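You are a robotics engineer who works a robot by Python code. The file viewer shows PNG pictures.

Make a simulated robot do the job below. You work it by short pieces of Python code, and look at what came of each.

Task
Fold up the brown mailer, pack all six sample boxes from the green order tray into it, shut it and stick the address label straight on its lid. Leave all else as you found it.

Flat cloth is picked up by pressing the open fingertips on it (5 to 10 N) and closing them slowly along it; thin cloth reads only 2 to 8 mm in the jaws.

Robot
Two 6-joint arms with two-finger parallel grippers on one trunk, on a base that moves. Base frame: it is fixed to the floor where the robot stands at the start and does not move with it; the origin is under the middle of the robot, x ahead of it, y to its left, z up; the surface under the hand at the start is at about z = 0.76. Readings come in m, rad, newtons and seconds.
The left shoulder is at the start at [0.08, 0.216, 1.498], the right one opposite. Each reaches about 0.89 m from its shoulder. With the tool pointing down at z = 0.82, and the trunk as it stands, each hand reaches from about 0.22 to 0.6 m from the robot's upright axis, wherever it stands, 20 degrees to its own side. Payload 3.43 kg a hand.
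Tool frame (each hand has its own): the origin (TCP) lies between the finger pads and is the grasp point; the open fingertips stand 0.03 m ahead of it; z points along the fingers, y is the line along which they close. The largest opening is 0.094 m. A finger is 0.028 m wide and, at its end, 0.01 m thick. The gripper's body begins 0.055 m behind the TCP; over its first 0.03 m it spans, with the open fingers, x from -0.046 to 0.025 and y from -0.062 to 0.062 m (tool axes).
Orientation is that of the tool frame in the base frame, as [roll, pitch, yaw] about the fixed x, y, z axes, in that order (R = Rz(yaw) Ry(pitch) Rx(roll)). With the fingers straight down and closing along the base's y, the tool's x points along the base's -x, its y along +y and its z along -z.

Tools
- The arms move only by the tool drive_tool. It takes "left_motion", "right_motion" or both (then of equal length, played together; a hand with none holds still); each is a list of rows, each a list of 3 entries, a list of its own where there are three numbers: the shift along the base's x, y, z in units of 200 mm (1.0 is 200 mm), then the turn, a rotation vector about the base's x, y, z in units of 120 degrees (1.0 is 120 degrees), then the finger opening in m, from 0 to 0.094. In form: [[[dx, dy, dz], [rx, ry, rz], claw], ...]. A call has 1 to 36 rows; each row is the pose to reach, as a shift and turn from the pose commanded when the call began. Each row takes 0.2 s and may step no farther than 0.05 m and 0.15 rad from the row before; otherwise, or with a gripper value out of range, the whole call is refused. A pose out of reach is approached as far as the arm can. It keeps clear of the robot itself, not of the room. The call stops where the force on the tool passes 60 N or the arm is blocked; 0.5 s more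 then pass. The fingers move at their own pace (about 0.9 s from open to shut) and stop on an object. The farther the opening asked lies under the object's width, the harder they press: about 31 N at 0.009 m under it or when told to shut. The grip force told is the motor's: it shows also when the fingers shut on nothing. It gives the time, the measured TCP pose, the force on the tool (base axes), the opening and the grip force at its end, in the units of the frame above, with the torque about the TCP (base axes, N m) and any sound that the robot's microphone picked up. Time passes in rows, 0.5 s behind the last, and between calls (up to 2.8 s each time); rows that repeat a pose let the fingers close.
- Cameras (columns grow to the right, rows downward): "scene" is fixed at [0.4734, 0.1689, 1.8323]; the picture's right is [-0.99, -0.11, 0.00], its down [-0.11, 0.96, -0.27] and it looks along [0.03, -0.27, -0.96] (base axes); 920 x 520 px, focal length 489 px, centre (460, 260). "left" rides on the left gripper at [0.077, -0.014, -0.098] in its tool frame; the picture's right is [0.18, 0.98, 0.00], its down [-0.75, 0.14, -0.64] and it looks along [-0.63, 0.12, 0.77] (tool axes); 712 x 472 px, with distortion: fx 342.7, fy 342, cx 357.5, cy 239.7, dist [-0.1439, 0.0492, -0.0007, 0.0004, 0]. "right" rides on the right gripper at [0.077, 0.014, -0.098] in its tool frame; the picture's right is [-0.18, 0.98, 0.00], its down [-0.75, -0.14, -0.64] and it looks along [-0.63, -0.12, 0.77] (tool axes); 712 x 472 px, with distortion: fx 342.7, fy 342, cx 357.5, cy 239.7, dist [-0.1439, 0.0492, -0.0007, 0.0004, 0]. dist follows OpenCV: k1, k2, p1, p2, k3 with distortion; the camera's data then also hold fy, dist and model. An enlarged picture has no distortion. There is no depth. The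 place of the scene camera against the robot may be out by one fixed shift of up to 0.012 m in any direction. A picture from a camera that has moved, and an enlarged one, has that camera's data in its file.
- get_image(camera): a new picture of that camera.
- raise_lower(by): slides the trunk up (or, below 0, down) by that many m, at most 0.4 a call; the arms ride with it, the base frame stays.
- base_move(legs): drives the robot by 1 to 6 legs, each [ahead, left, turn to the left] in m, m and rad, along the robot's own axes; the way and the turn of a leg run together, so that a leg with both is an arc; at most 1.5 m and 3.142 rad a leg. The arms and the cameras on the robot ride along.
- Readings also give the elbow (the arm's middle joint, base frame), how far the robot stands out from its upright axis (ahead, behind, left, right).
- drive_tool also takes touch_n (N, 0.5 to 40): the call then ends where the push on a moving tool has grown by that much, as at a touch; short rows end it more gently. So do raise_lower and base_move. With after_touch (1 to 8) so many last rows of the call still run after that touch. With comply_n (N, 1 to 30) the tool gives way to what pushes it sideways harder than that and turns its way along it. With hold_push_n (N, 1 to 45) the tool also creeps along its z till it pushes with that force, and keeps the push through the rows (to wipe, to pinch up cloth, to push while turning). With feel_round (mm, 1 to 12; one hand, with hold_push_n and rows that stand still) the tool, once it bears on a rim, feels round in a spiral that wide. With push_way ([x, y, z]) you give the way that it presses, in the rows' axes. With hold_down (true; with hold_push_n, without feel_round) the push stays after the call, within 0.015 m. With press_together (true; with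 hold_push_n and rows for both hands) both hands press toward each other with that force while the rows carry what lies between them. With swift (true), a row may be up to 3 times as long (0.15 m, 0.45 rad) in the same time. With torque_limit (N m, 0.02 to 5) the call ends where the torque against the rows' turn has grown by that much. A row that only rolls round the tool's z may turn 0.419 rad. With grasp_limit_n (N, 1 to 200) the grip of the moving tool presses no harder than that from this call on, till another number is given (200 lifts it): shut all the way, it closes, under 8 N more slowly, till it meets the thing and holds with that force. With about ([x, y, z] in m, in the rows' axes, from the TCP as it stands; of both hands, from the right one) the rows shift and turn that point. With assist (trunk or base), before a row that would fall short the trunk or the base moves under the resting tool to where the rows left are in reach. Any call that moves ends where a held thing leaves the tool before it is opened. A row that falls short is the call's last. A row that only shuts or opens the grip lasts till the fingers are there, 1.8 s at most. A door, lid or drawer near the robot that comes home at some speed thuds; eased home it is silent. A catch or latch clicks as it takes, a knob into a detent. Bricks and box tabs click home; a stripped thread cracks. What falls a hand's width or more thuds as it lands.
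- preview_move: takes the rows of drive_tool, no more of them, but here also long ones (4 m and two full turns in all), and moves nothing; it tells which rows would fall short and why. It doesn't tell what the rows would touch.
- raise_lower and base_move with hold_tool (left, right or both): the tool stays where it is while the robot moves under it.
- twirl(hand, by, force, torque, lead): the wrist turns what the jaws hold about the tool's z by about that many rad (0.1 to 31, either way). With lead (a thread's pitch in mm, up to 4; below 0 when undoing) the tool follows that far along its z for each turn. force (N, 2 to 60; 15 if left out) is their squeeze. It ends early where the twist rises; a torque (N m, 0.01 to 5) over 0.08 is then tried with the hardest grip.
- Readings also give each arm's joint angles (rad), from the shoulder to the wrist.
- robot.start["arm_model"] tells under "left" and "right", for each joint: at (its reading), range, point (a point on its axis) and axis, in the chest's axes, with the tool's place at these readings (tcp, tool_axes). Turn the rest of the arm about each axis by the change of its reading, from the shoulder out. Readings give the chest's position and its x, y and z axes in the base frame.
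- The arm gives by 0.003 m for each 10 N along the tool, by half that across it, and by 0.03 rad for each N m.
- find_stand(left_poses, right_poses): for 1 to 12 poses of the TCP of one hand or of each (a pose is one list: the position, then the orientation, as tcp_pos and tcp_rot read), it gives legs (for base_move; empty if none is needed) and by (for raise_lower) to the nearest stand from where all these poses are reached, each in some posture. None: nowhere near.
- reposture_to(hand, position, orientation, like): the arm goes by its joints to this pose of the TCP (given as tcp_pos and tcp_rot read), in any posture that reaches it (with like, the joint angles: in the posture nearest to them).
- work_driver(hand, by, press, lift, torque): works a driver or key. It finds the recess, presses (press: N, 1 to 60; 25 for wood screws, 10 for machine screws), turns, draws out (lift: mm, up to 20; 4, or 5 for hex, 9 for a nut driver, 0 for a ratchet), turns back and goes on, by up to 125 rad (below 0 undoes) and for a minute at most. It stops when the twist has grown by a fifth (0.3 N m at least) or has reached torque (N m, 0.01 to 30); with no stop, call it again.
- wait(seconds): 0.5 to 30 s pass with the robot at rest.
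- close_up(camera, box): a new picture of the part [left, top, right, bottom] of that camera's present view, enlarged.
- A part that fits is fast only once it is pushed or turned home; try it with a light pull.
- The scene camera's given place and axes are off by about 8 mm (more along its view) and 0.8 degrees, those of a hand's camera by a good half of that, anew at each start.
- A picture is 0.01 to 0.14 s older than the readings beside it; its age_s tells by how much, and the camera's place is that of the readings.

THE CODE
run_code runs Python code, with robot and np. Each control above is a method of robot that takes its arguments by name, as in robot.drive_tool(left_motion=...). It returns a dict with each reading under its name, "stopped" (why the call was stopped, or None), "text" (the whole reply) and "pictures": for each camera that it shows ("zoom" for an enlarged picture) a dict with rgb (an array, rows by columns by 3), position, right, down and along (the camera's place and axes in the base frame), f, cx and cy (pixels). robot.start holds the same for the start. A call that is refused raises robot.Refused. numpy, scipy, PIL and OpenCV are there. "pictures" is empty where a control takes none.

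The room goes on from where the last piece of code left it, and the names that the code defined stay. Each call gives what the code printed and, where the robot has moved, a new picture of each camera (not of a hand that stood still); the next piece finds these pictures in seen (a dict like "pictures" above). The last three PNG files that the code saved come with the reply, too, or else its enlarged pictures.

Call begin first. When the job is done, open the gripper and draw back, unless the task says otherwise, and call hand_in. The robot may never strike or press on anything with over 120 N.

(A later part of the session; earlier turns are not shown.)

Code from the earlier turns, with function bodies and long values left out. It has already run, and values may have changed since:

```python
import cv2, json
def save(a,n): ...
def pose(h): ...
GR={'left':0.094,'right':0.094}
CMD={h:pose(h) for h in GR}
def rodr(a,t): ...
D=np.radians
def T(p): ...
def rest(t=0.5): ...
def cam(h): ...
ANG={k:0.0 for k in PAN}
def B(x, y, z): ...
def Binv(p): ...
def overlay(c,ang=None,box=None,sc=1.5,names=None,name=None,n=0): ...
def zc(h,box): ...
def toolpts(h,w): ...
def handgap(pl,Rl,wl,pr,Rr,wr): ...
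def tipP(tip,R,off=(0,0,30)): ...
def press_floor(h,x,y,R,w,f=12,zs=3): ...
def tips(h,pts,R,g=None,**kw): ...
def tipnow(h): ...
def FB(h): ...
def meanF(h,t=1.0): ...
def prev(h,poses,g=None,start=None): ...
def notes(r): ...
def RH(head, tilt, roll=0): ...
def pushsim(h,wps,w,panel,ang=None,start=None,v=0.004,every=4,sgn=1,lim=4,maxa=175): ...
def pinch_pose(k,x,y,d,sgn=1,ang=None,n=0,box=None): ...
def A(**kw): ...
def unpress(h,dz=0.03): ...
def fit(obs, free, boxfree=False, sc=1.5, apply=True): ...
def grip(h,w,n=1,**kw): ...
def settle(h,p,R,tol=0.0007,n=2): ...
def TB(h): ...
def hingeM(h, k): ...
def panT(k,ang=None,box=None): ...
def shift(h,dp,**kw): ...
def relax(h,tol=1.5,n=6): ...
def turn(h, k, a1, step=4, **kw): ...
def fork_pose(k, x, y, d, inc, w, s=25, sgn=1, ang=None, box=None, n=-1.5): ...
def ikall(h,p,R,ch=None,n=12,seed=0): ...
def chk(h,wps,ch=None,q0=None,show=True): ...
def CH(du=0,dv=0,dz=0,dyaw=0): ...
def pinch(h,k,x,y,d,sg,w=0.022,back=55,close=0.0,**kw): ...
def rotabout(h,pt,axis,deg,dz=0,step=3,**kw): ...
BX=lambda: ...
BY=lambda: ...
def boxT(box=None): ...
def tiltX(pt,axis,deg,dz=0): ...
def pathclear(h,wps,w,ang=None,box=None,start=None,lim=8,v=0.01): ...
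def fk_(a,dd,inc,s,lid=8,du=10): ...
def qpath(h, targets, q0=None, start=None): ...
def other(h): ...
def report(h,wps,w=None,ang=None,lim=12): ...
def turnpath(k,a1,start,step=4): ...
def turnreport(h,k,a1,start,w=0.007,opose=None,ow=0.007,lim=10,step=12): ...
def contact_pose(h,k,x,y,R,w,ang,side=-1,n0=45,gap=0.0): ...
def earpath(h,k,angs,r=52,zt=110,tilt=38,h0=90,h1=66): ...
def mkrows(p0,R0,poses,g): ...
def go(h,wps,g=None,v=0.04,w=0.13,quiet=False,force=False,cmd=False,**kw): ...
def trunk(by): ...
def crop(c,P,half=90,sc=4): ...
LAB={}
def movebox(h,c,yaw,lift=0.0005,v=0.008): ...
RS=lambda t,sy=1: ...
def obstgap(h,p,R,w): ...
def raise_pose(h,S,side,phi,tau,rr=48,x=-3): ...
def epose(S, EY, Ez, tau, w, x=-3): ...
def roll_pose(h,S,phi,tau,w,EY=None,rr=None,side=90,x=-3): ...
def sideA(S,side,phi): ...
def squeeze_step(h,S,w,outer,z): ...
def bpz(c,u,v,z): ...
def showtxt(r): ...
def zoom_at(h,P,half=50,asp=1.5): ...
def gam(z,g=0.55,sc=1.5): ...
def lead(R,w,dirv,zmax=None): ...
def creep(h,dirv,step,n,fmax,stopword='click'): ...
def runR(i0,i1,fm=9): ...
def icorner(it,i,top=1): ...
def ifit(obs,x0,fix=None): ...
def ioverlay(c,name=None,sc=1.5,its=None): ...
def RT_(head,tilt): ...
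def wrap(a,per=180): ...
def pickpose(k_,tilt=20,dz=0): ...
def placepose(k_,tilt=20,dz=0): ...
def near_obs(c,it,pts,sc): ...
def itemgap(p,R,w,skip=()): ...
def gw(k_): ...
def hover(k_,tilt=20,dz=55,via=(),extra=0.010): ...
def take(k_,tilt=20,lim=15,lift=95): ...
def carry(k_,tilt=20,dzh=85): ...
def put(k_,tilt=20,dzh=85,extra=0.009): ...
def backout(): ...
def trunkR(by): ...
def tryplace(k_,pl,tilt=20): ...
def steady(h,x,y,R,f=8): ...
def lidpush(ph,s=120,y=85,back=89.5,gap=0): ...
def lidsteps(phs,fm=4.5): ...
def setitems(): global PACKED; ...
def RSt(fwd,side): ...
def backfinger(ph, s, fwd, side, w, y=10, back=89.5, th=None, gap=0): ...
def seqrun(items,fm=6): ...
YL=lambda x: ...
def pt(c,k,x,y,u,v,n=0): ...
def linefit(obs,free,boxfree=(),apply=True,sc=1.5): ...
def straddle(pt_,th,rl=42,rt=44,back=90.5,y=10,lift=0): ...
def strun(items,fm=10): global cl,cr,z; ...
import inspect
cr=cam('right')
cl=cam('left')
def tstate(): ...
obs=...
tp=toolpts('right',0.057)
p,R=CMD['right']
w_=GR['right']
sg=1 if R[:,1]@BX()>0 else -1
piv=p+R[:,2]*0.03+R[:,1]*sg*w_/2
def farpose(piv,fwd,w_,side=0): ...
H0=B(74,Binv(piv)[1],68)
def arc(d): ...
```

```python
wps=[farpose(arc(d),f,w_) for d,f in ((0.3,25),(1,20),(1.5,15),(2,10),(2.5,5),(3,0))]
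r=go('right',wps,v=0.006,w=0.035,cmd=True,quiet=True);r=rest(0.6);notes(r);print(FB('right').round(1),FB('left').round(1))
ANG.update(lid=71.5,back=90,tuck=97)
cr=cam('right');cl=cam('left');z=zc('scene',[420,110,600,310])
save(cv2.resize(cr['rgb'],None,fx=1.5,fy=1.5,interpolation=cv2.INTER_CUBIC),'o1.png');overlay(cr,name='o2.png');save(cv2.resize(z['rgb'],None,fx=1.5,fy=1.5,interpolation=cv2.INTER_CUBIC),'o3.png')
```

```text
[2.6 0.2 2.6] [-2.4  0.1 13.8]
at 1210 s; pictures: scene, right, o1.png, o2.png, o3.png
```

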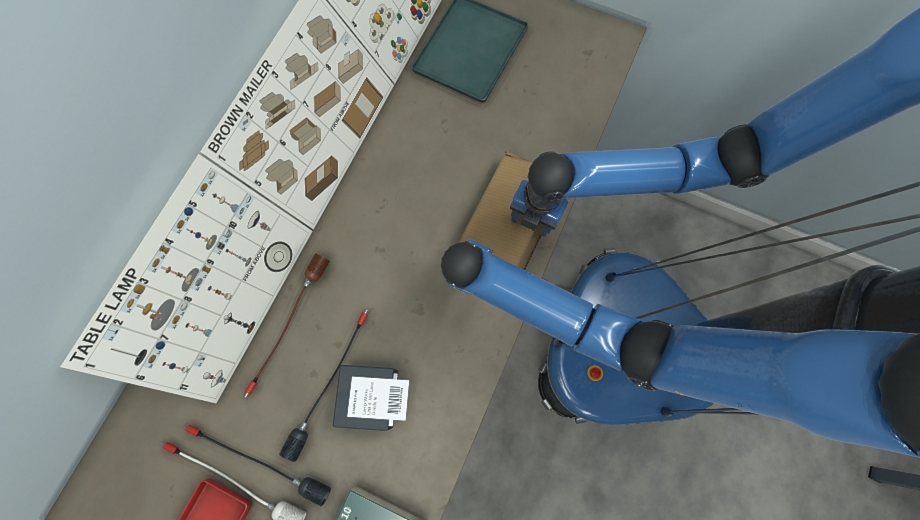

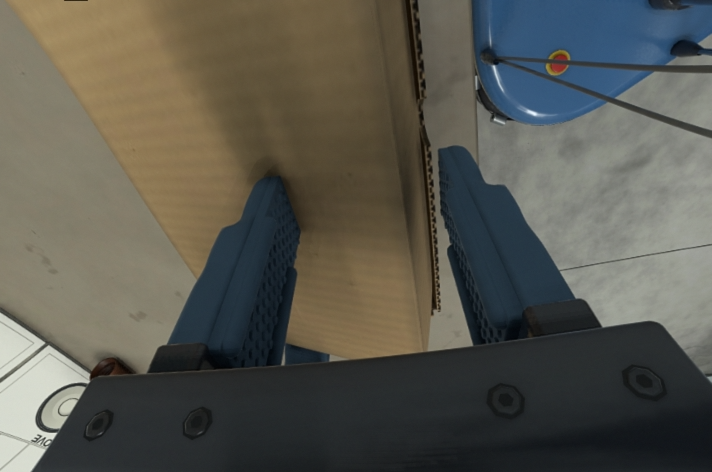

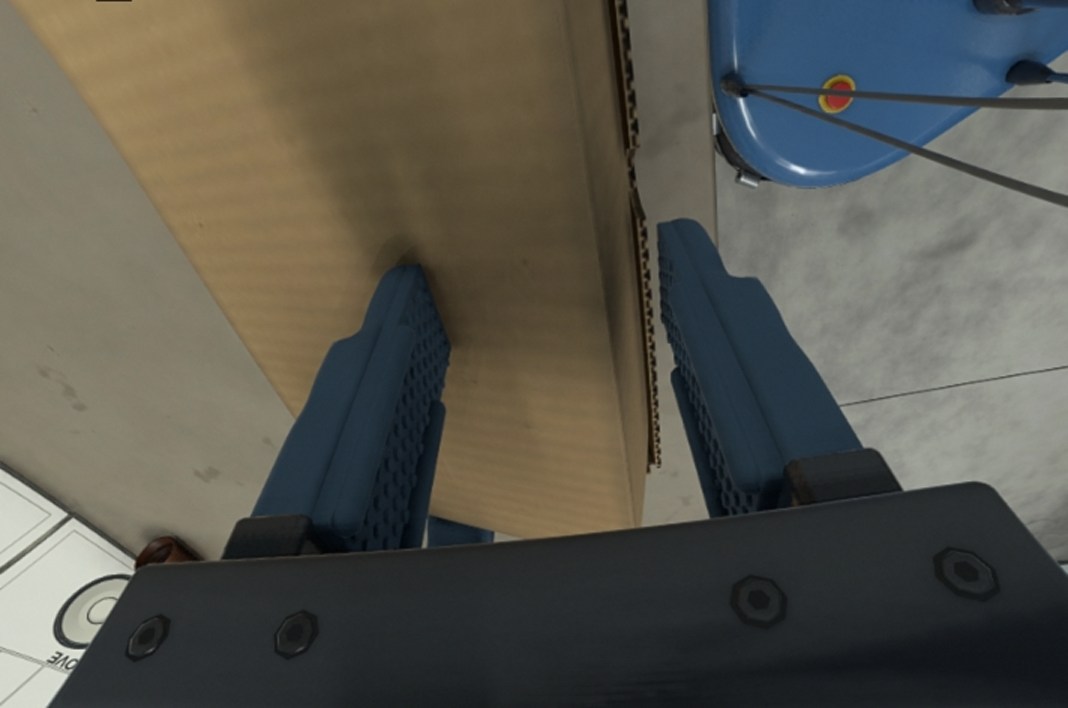

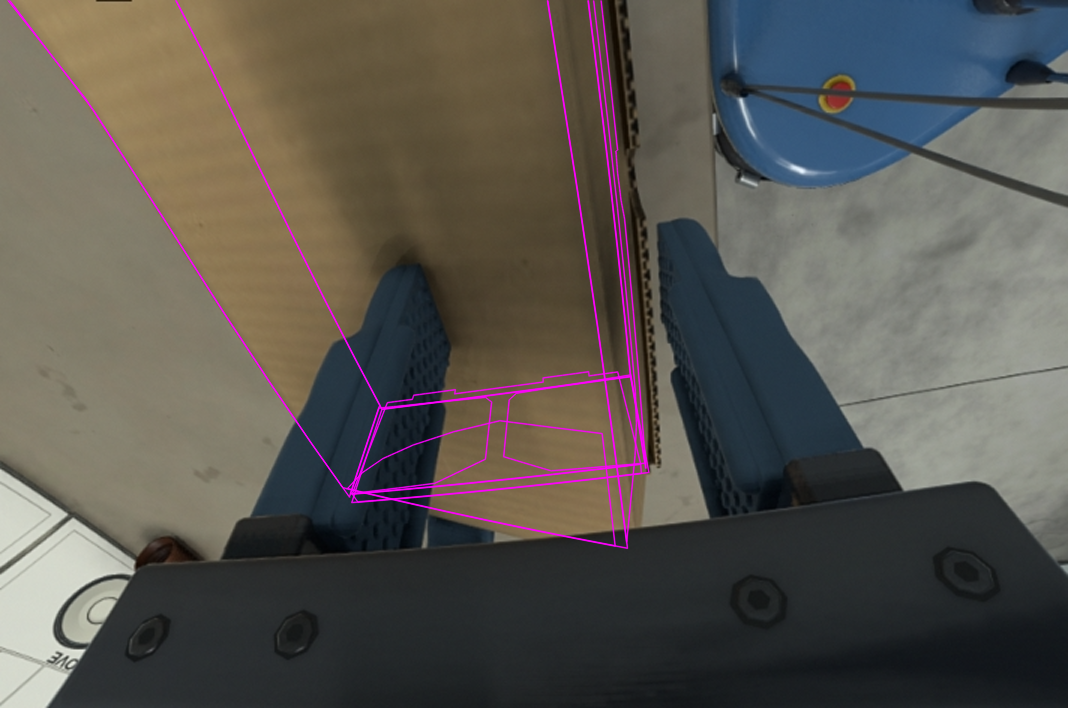

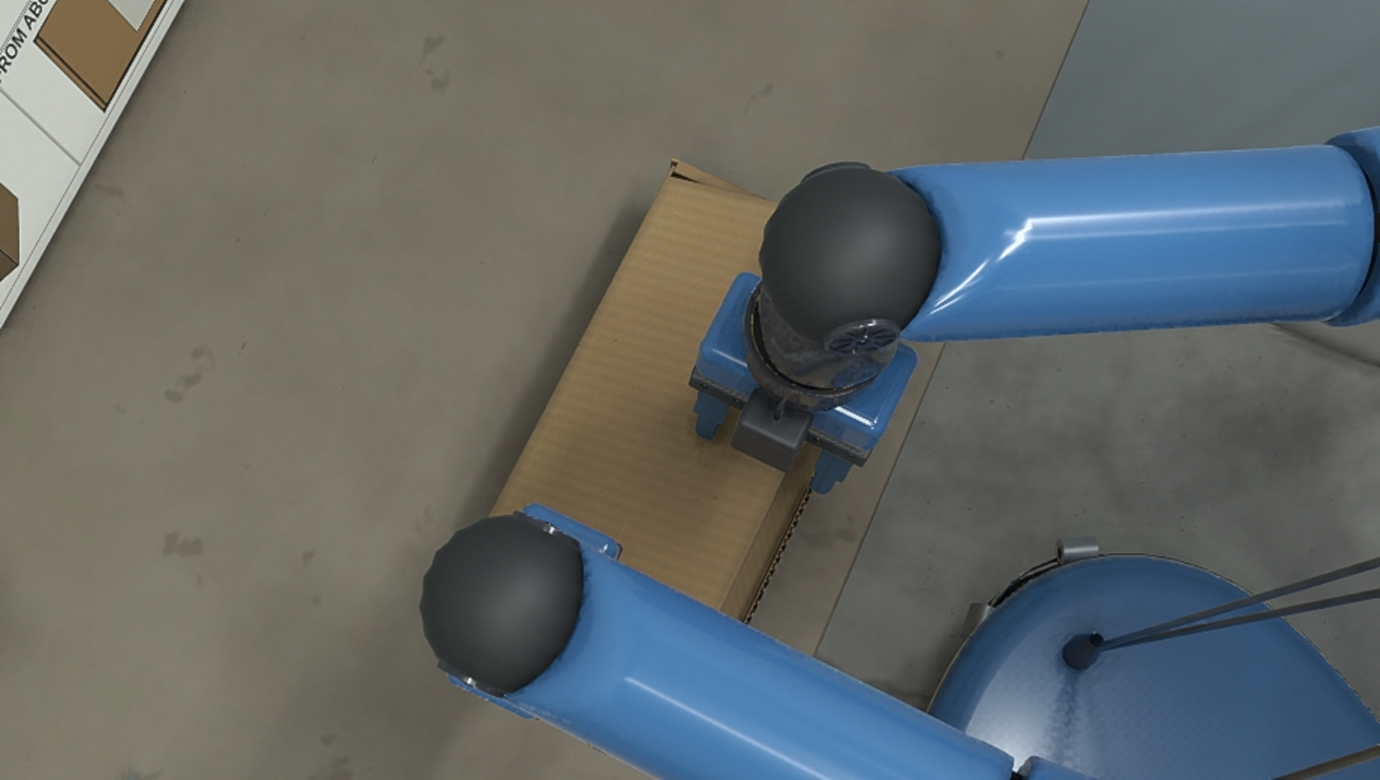

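```python
for d in (6,9,12,15):
    r=go('right',[farpose(arc(d-1.5),0,w_),farpose(arc(d),0,w_)],v=0.002,w=0.035,cmd=True,quiet=True);r=rest(0.6);notes(r);print(d,FB('right').round(1),FB('left').round(1))
    if np.linalg.norm(FB('right'))>12: break
ANG.update(lid=68.5+d,back=90,tuck=92)
cr=cam('right');cl=cam('left');z=zc('scene',[420,110,600,310])
save(cv2.resize(cr['rgb'],None,fx=1.5,fy=1.5,interpolation=cv2.INTER_CUBIC),'o1.png');save(cv2.resize(cl['rgb'],None,fx=1.5,fy=1.5,interpolation=cv2.INTER_CUBIC),'o2.png');save(cv2.resize(z['rgb'],None,fx=1.5,fy=1.5,interpolation=cv2.INTER_CUBIC),'o3.png')
```

```text
6 [ 2.1 -0.1  3.1] [-2.2  0.1 13.3]
9 [ 0.2 -0.7  3.1] [-1.7  0.5 13.3]
12 [-0.2  1.   3. ] [-1.4 -0.1 13.1]
15 [-0.9  1.1  2.7] [-1.7 -0.  12.8]
at 1217 s; pictures: scene, right, o1.png, o2.png, o3.png
```

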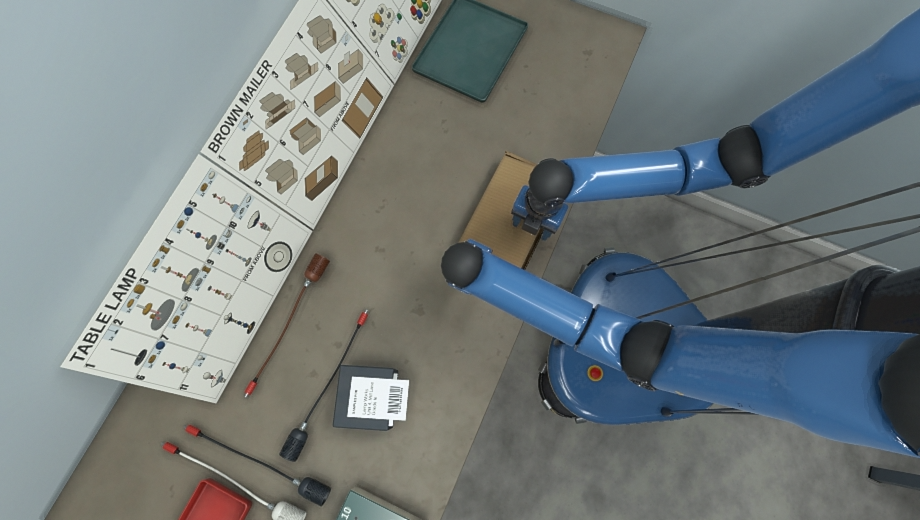

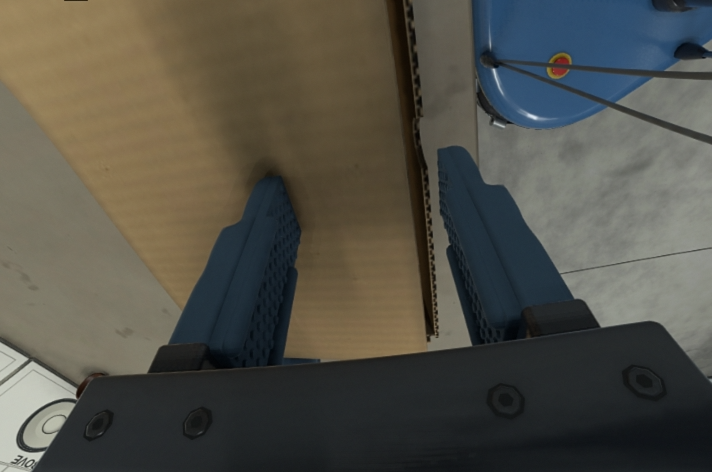

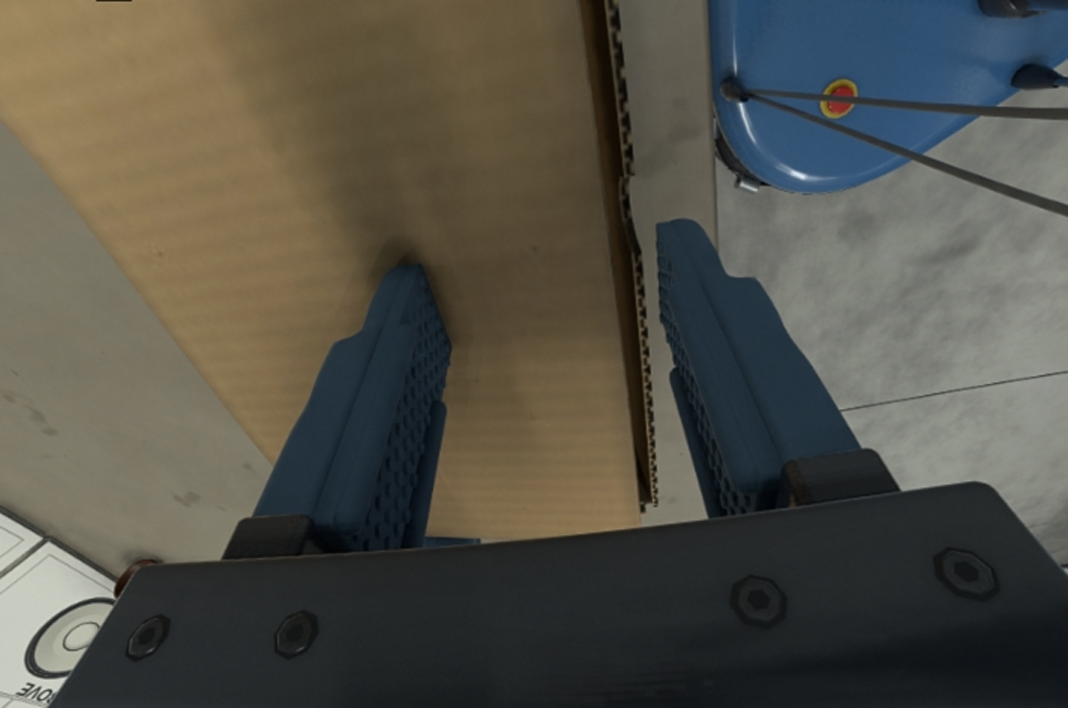

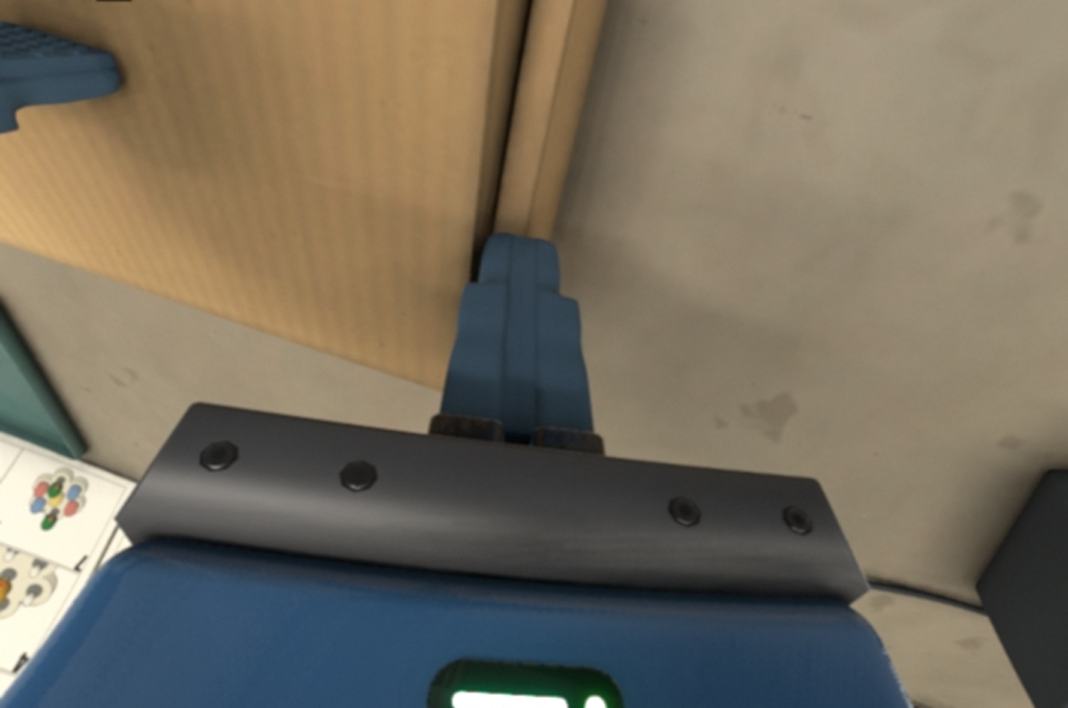

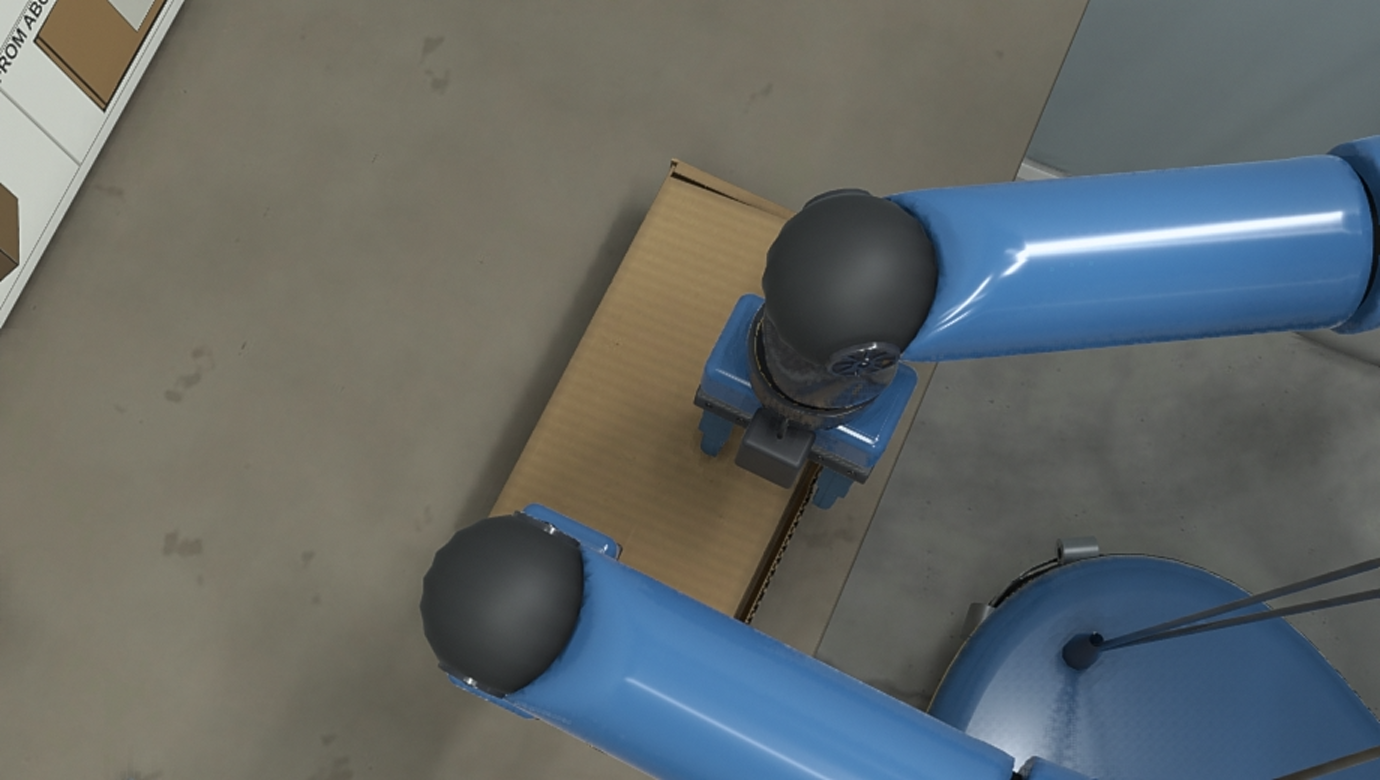

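```python
for d in (17,19,20.5,22,23,24,25):
    r=go('right',[farpose(arc(d),0,w_)],v=0.0012,w=0.035,cmd=True,quiet=True);r=rest(0.6);notes(r);print(d,FB('right').round(1),FB('left').round(1),tipnow('right').round(1))
    if np.linalg.norm(FB('right'))>9: break
ANG.update(lid=90,back=90,tuck=90)
cr=cam('right');cl=cam('left');z=zc('scene',[420,110,600,310])
save(cv2.resize(cr['rgb'],None,fx=1.5,fy=1.5,interpolation=cv2.INTER_CUBIC),'o1.png');save(cv2.resize(cl['rgb'],None,fx=1.5,fy=1.5,interpolation=cv2.INTER_CUBIC),'o2.png');save(cv2.resize(z['rgb'],None,fx=1.5,fy=1.5,interpolation=cv2.INTER_CUBIC),'o3.png')
```

```text
17 [-0.4  0.5  2.1] [-1.9  0.2 13.1] [-53.6   9.1  79.5]
19 [-0.5  0.1  2.1] [-1.5  0.2 12.8] [-53.    9.   76.9]
20.5 [1.2 0.2 2. ] [-2.   0.3 13.2] [-53.8   9.8  73.3]
22 [-0.1 -0.6  1.9] [-2.   0.3 13.4] [-53.5   9.5  71.1]
23 [ 0.4 -0.3  2.3] [-1.8  0.9 13.3] [-53.6   9.9  69.5]
24 [ 0.2 -0.5  2. ] [-1.7  0.6 13.4] [-54.8   9.4  67.3]
25 [-0.5 -1.2  4.5] [-1.3  0.7 13. ] [-54.6   9.4  66.8]
at 1226 s; pictures: scene, right, o1.png, o2.png, o3.png
```

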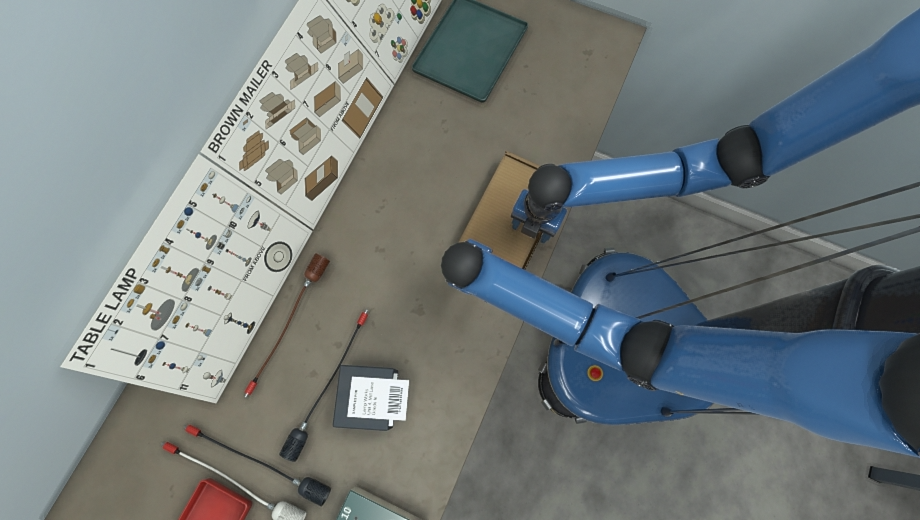

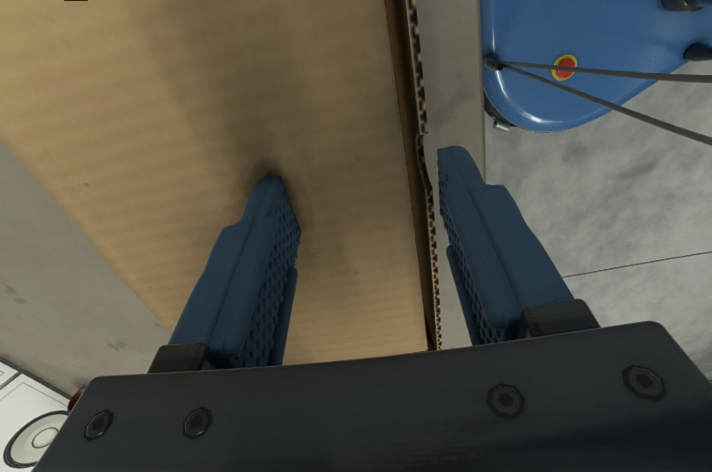

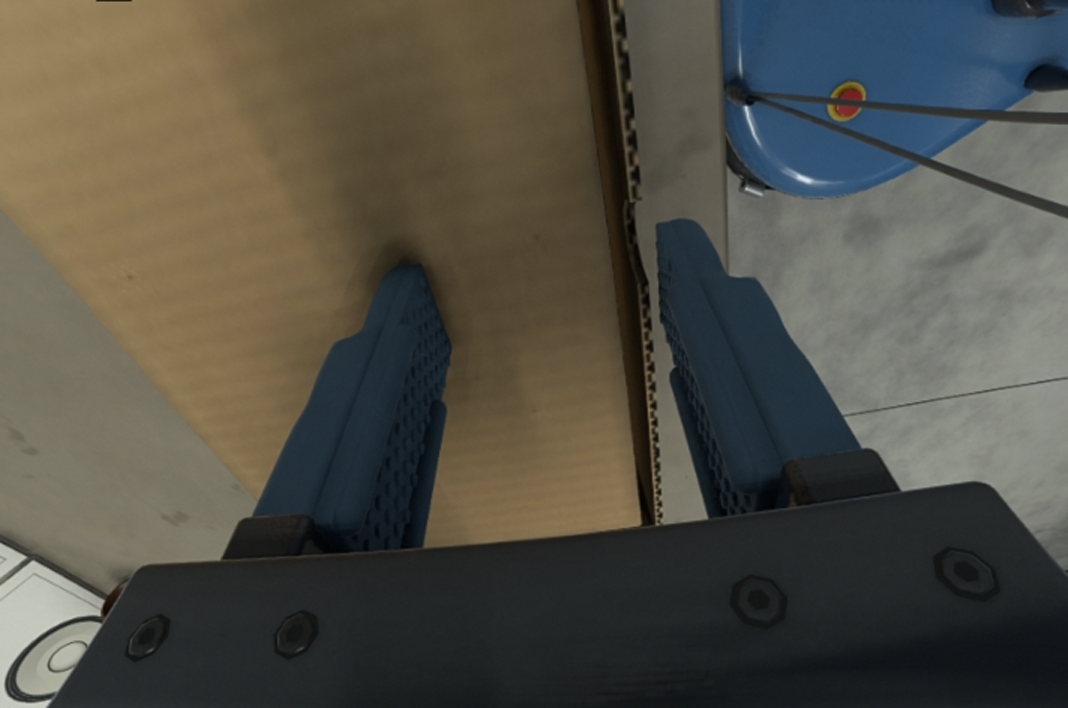

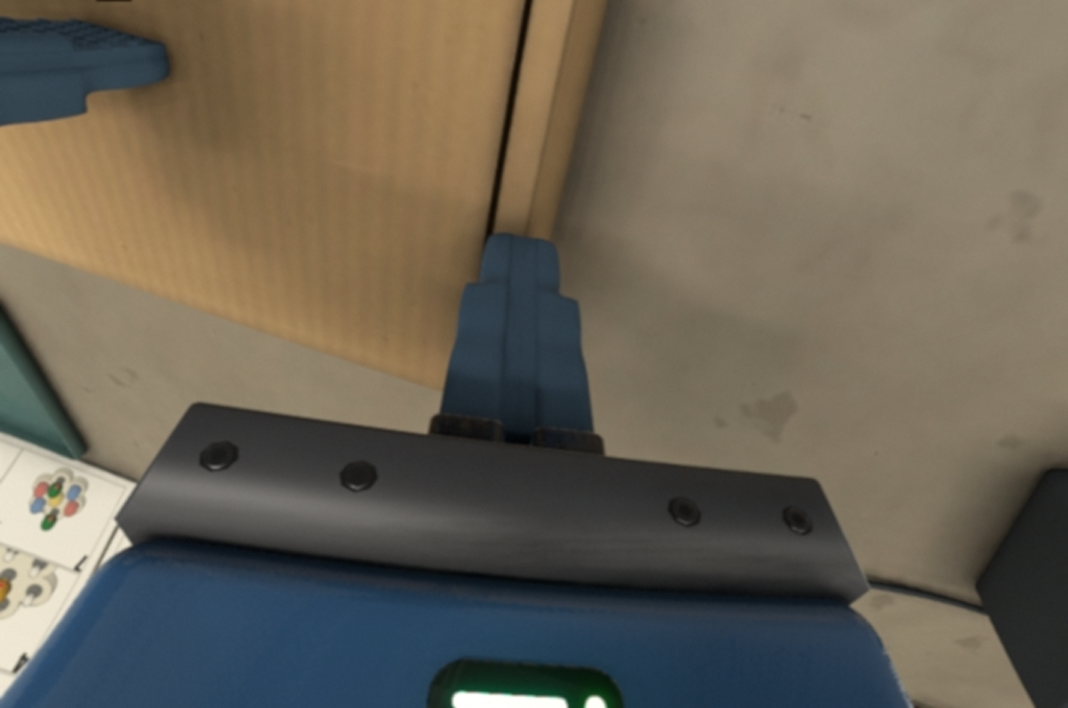

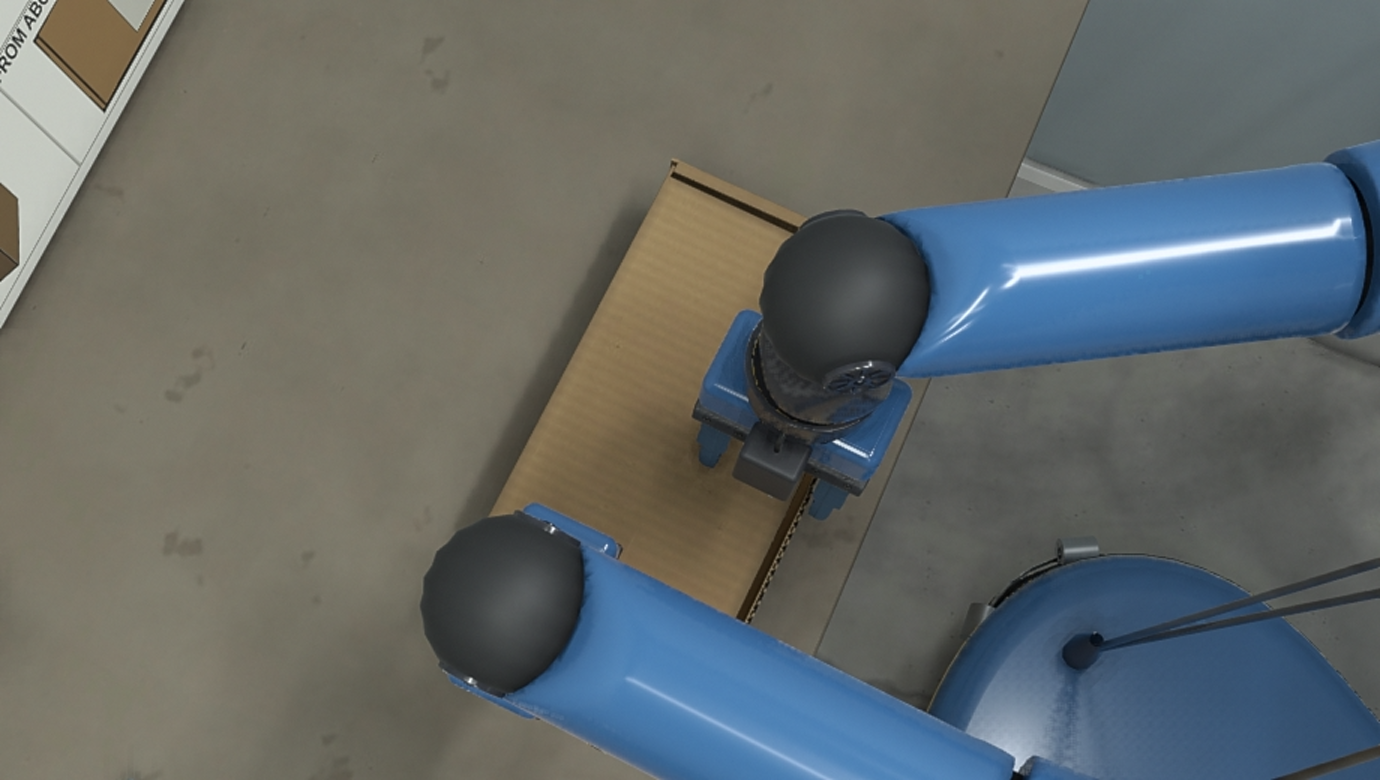

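```python
for d in (26,26.8):
    r=go('right',[farpose(arc(d),0,w_)],v=0.0012,w=0.035,cmd=True,quiet=True);r=rest(0.6);notes(r);print(d,FB('right').round(1),FB('left').round(1),tipnow('right').round(1))
    if np.linalg.norm(FB('right'))>9: break
r=rest(5);notes(r);print(FB('right').round(1),tipnow('right').round(1))
for d in (24,22,20,17,13):
    r=go('right',[farpose(arc(d),0,w_)],v=0.001,w=0.035,cmd=True,quiet=True);r=rest(1.0);notes(r);print(d,FB('right').round(1),FB('left').round(1),tipnow('right').round(1))
cr=cam('right');cl=cam('left');z=zc('scene',[420,110,600,310])
save(cv2.resize(cr['rgb'],None,fx=1.5,fy=1.5,interpolation=cv2.INTER_CUBIC),'o1.png');save(cv2.resize(cl['rgb'],None,fx=1.5,fy=1.5,interpolation=cv2.INTER_CUBIC),'o2.png');save(cv2.resize(z['rgb'],None,fx=1.5,fy=1.5,interpolation=cv2.INTER_CUBIC),'o3.png')
```

```text
26 [-2.  -2.5  8.8] [-0.3  1.2 12. ] [-53.9   9.7  67.2]
[-1.9 -2.4  8.7] [-53.9   9.7  67.2]
24 [1.1 0.  2.2] [-2.   0.3 13.3] [-54.3   9.8  67.5]
22 [ 0.2 -0.2  0.1] [-1.8  0.5 13. ] [-53.6   9.6  72.1]
20 [ 0.1 -0.   0. ] [-1.7  0.2 13.4] [-54.9  10.6  74.5]
17 [ 0.3 -0.2  0.1] [-1.6  0.3 13.6] [-54.5   9.5  80. ]
13 [ 0.2 -0.4 -0. ] [-1.7  0.2 13.4] [-53.5   9.9  87.4]
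at 1244 s; pictures: scene, right, o1.png, o2.png, o3.png
```

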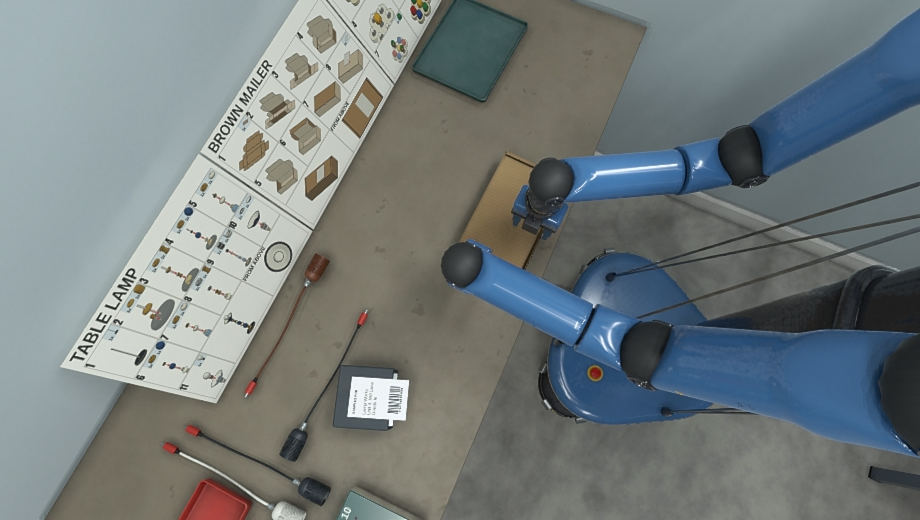

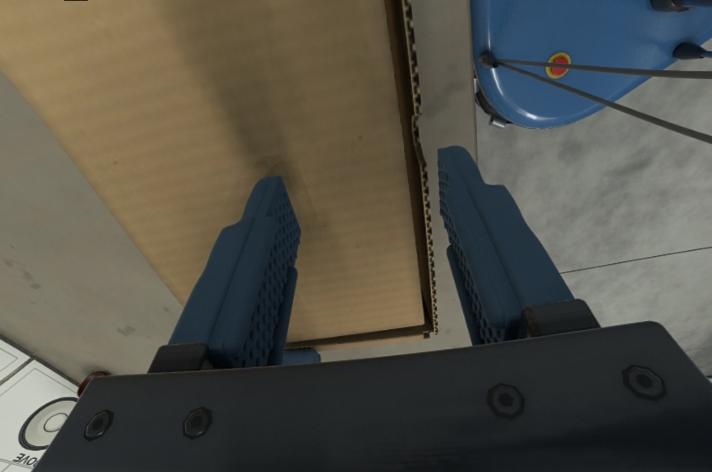

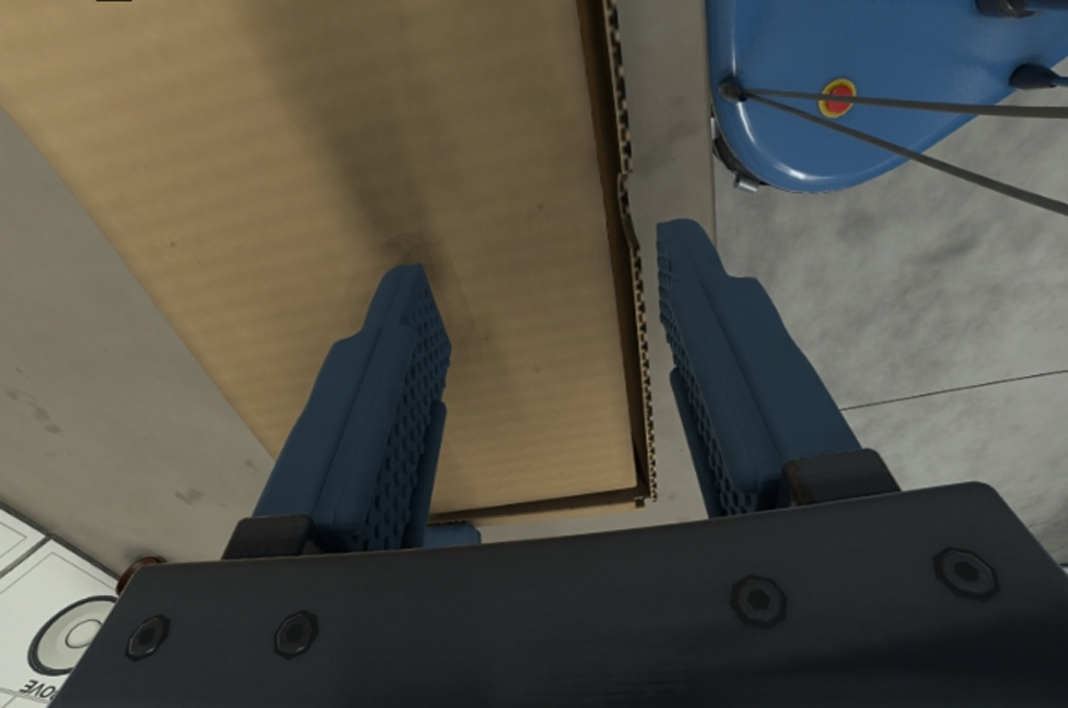

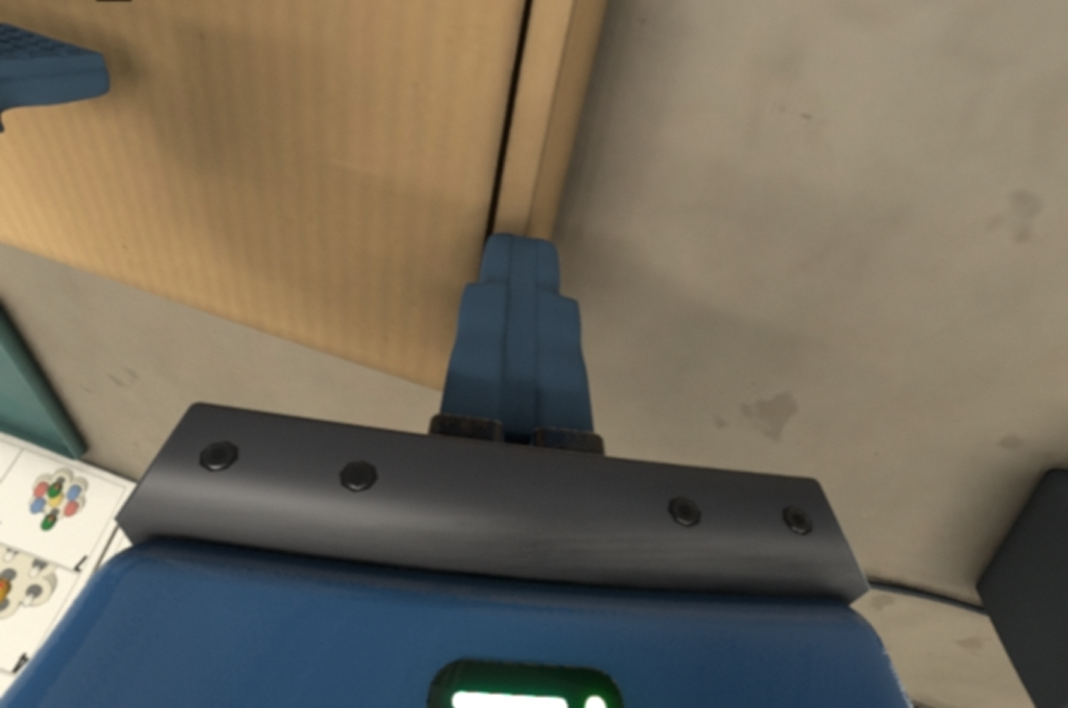

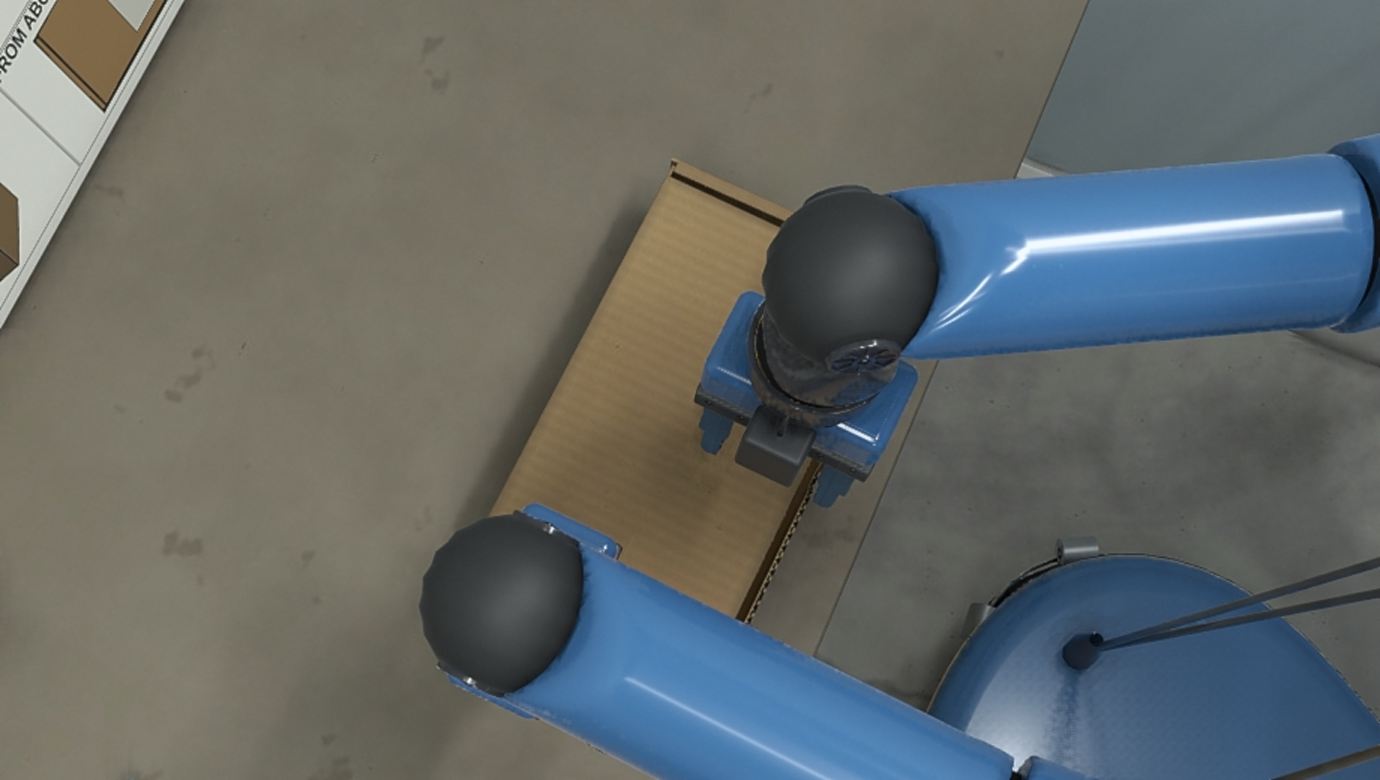

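```python
unpress('left',0.06)
p,R=pose('right');go('right',[(p+[0,0,0.06]-BY()*0.04,R)],v=0.03,quiet=True)
r=rest(3);notes(r)
print(tipnow('left').round(1),tipnow('right').round(1))
print({k:(T(v).round(4)) for k,v in LAB.items()})
z=zc('scene',[420,110,600,310]);z2=zc('scene',[315,350,425,445]);z3=zc('scene',[320,65,395,145])
```

```text
[ 14.7 140.4 124.3] [-53.5 -31.3 145.7]
{'nr': array([0.4976, 0.3304, 0.8343]), 'nl': array([0.4687, 0.4017, 0.835 ]), 'fl': array([0.5754, 0.4442, 0.8357]), 'fr': array([0.6038, 0.3734, 0.8347]), 'dnr': array([0.5365, 0.3246, 0.8315]), 'dfr': array([0.6359, 0.3645, 0.8311]), 'dfl': array([0.5914, 0.4724, 0.8356]), 'dnl': array([0.4931, 0.4333, 0.8332])}
at 1250 s; pictures: scene, right, left, 2069_zoom.png, 2070_zoom.png, 2071_zoom.png
```

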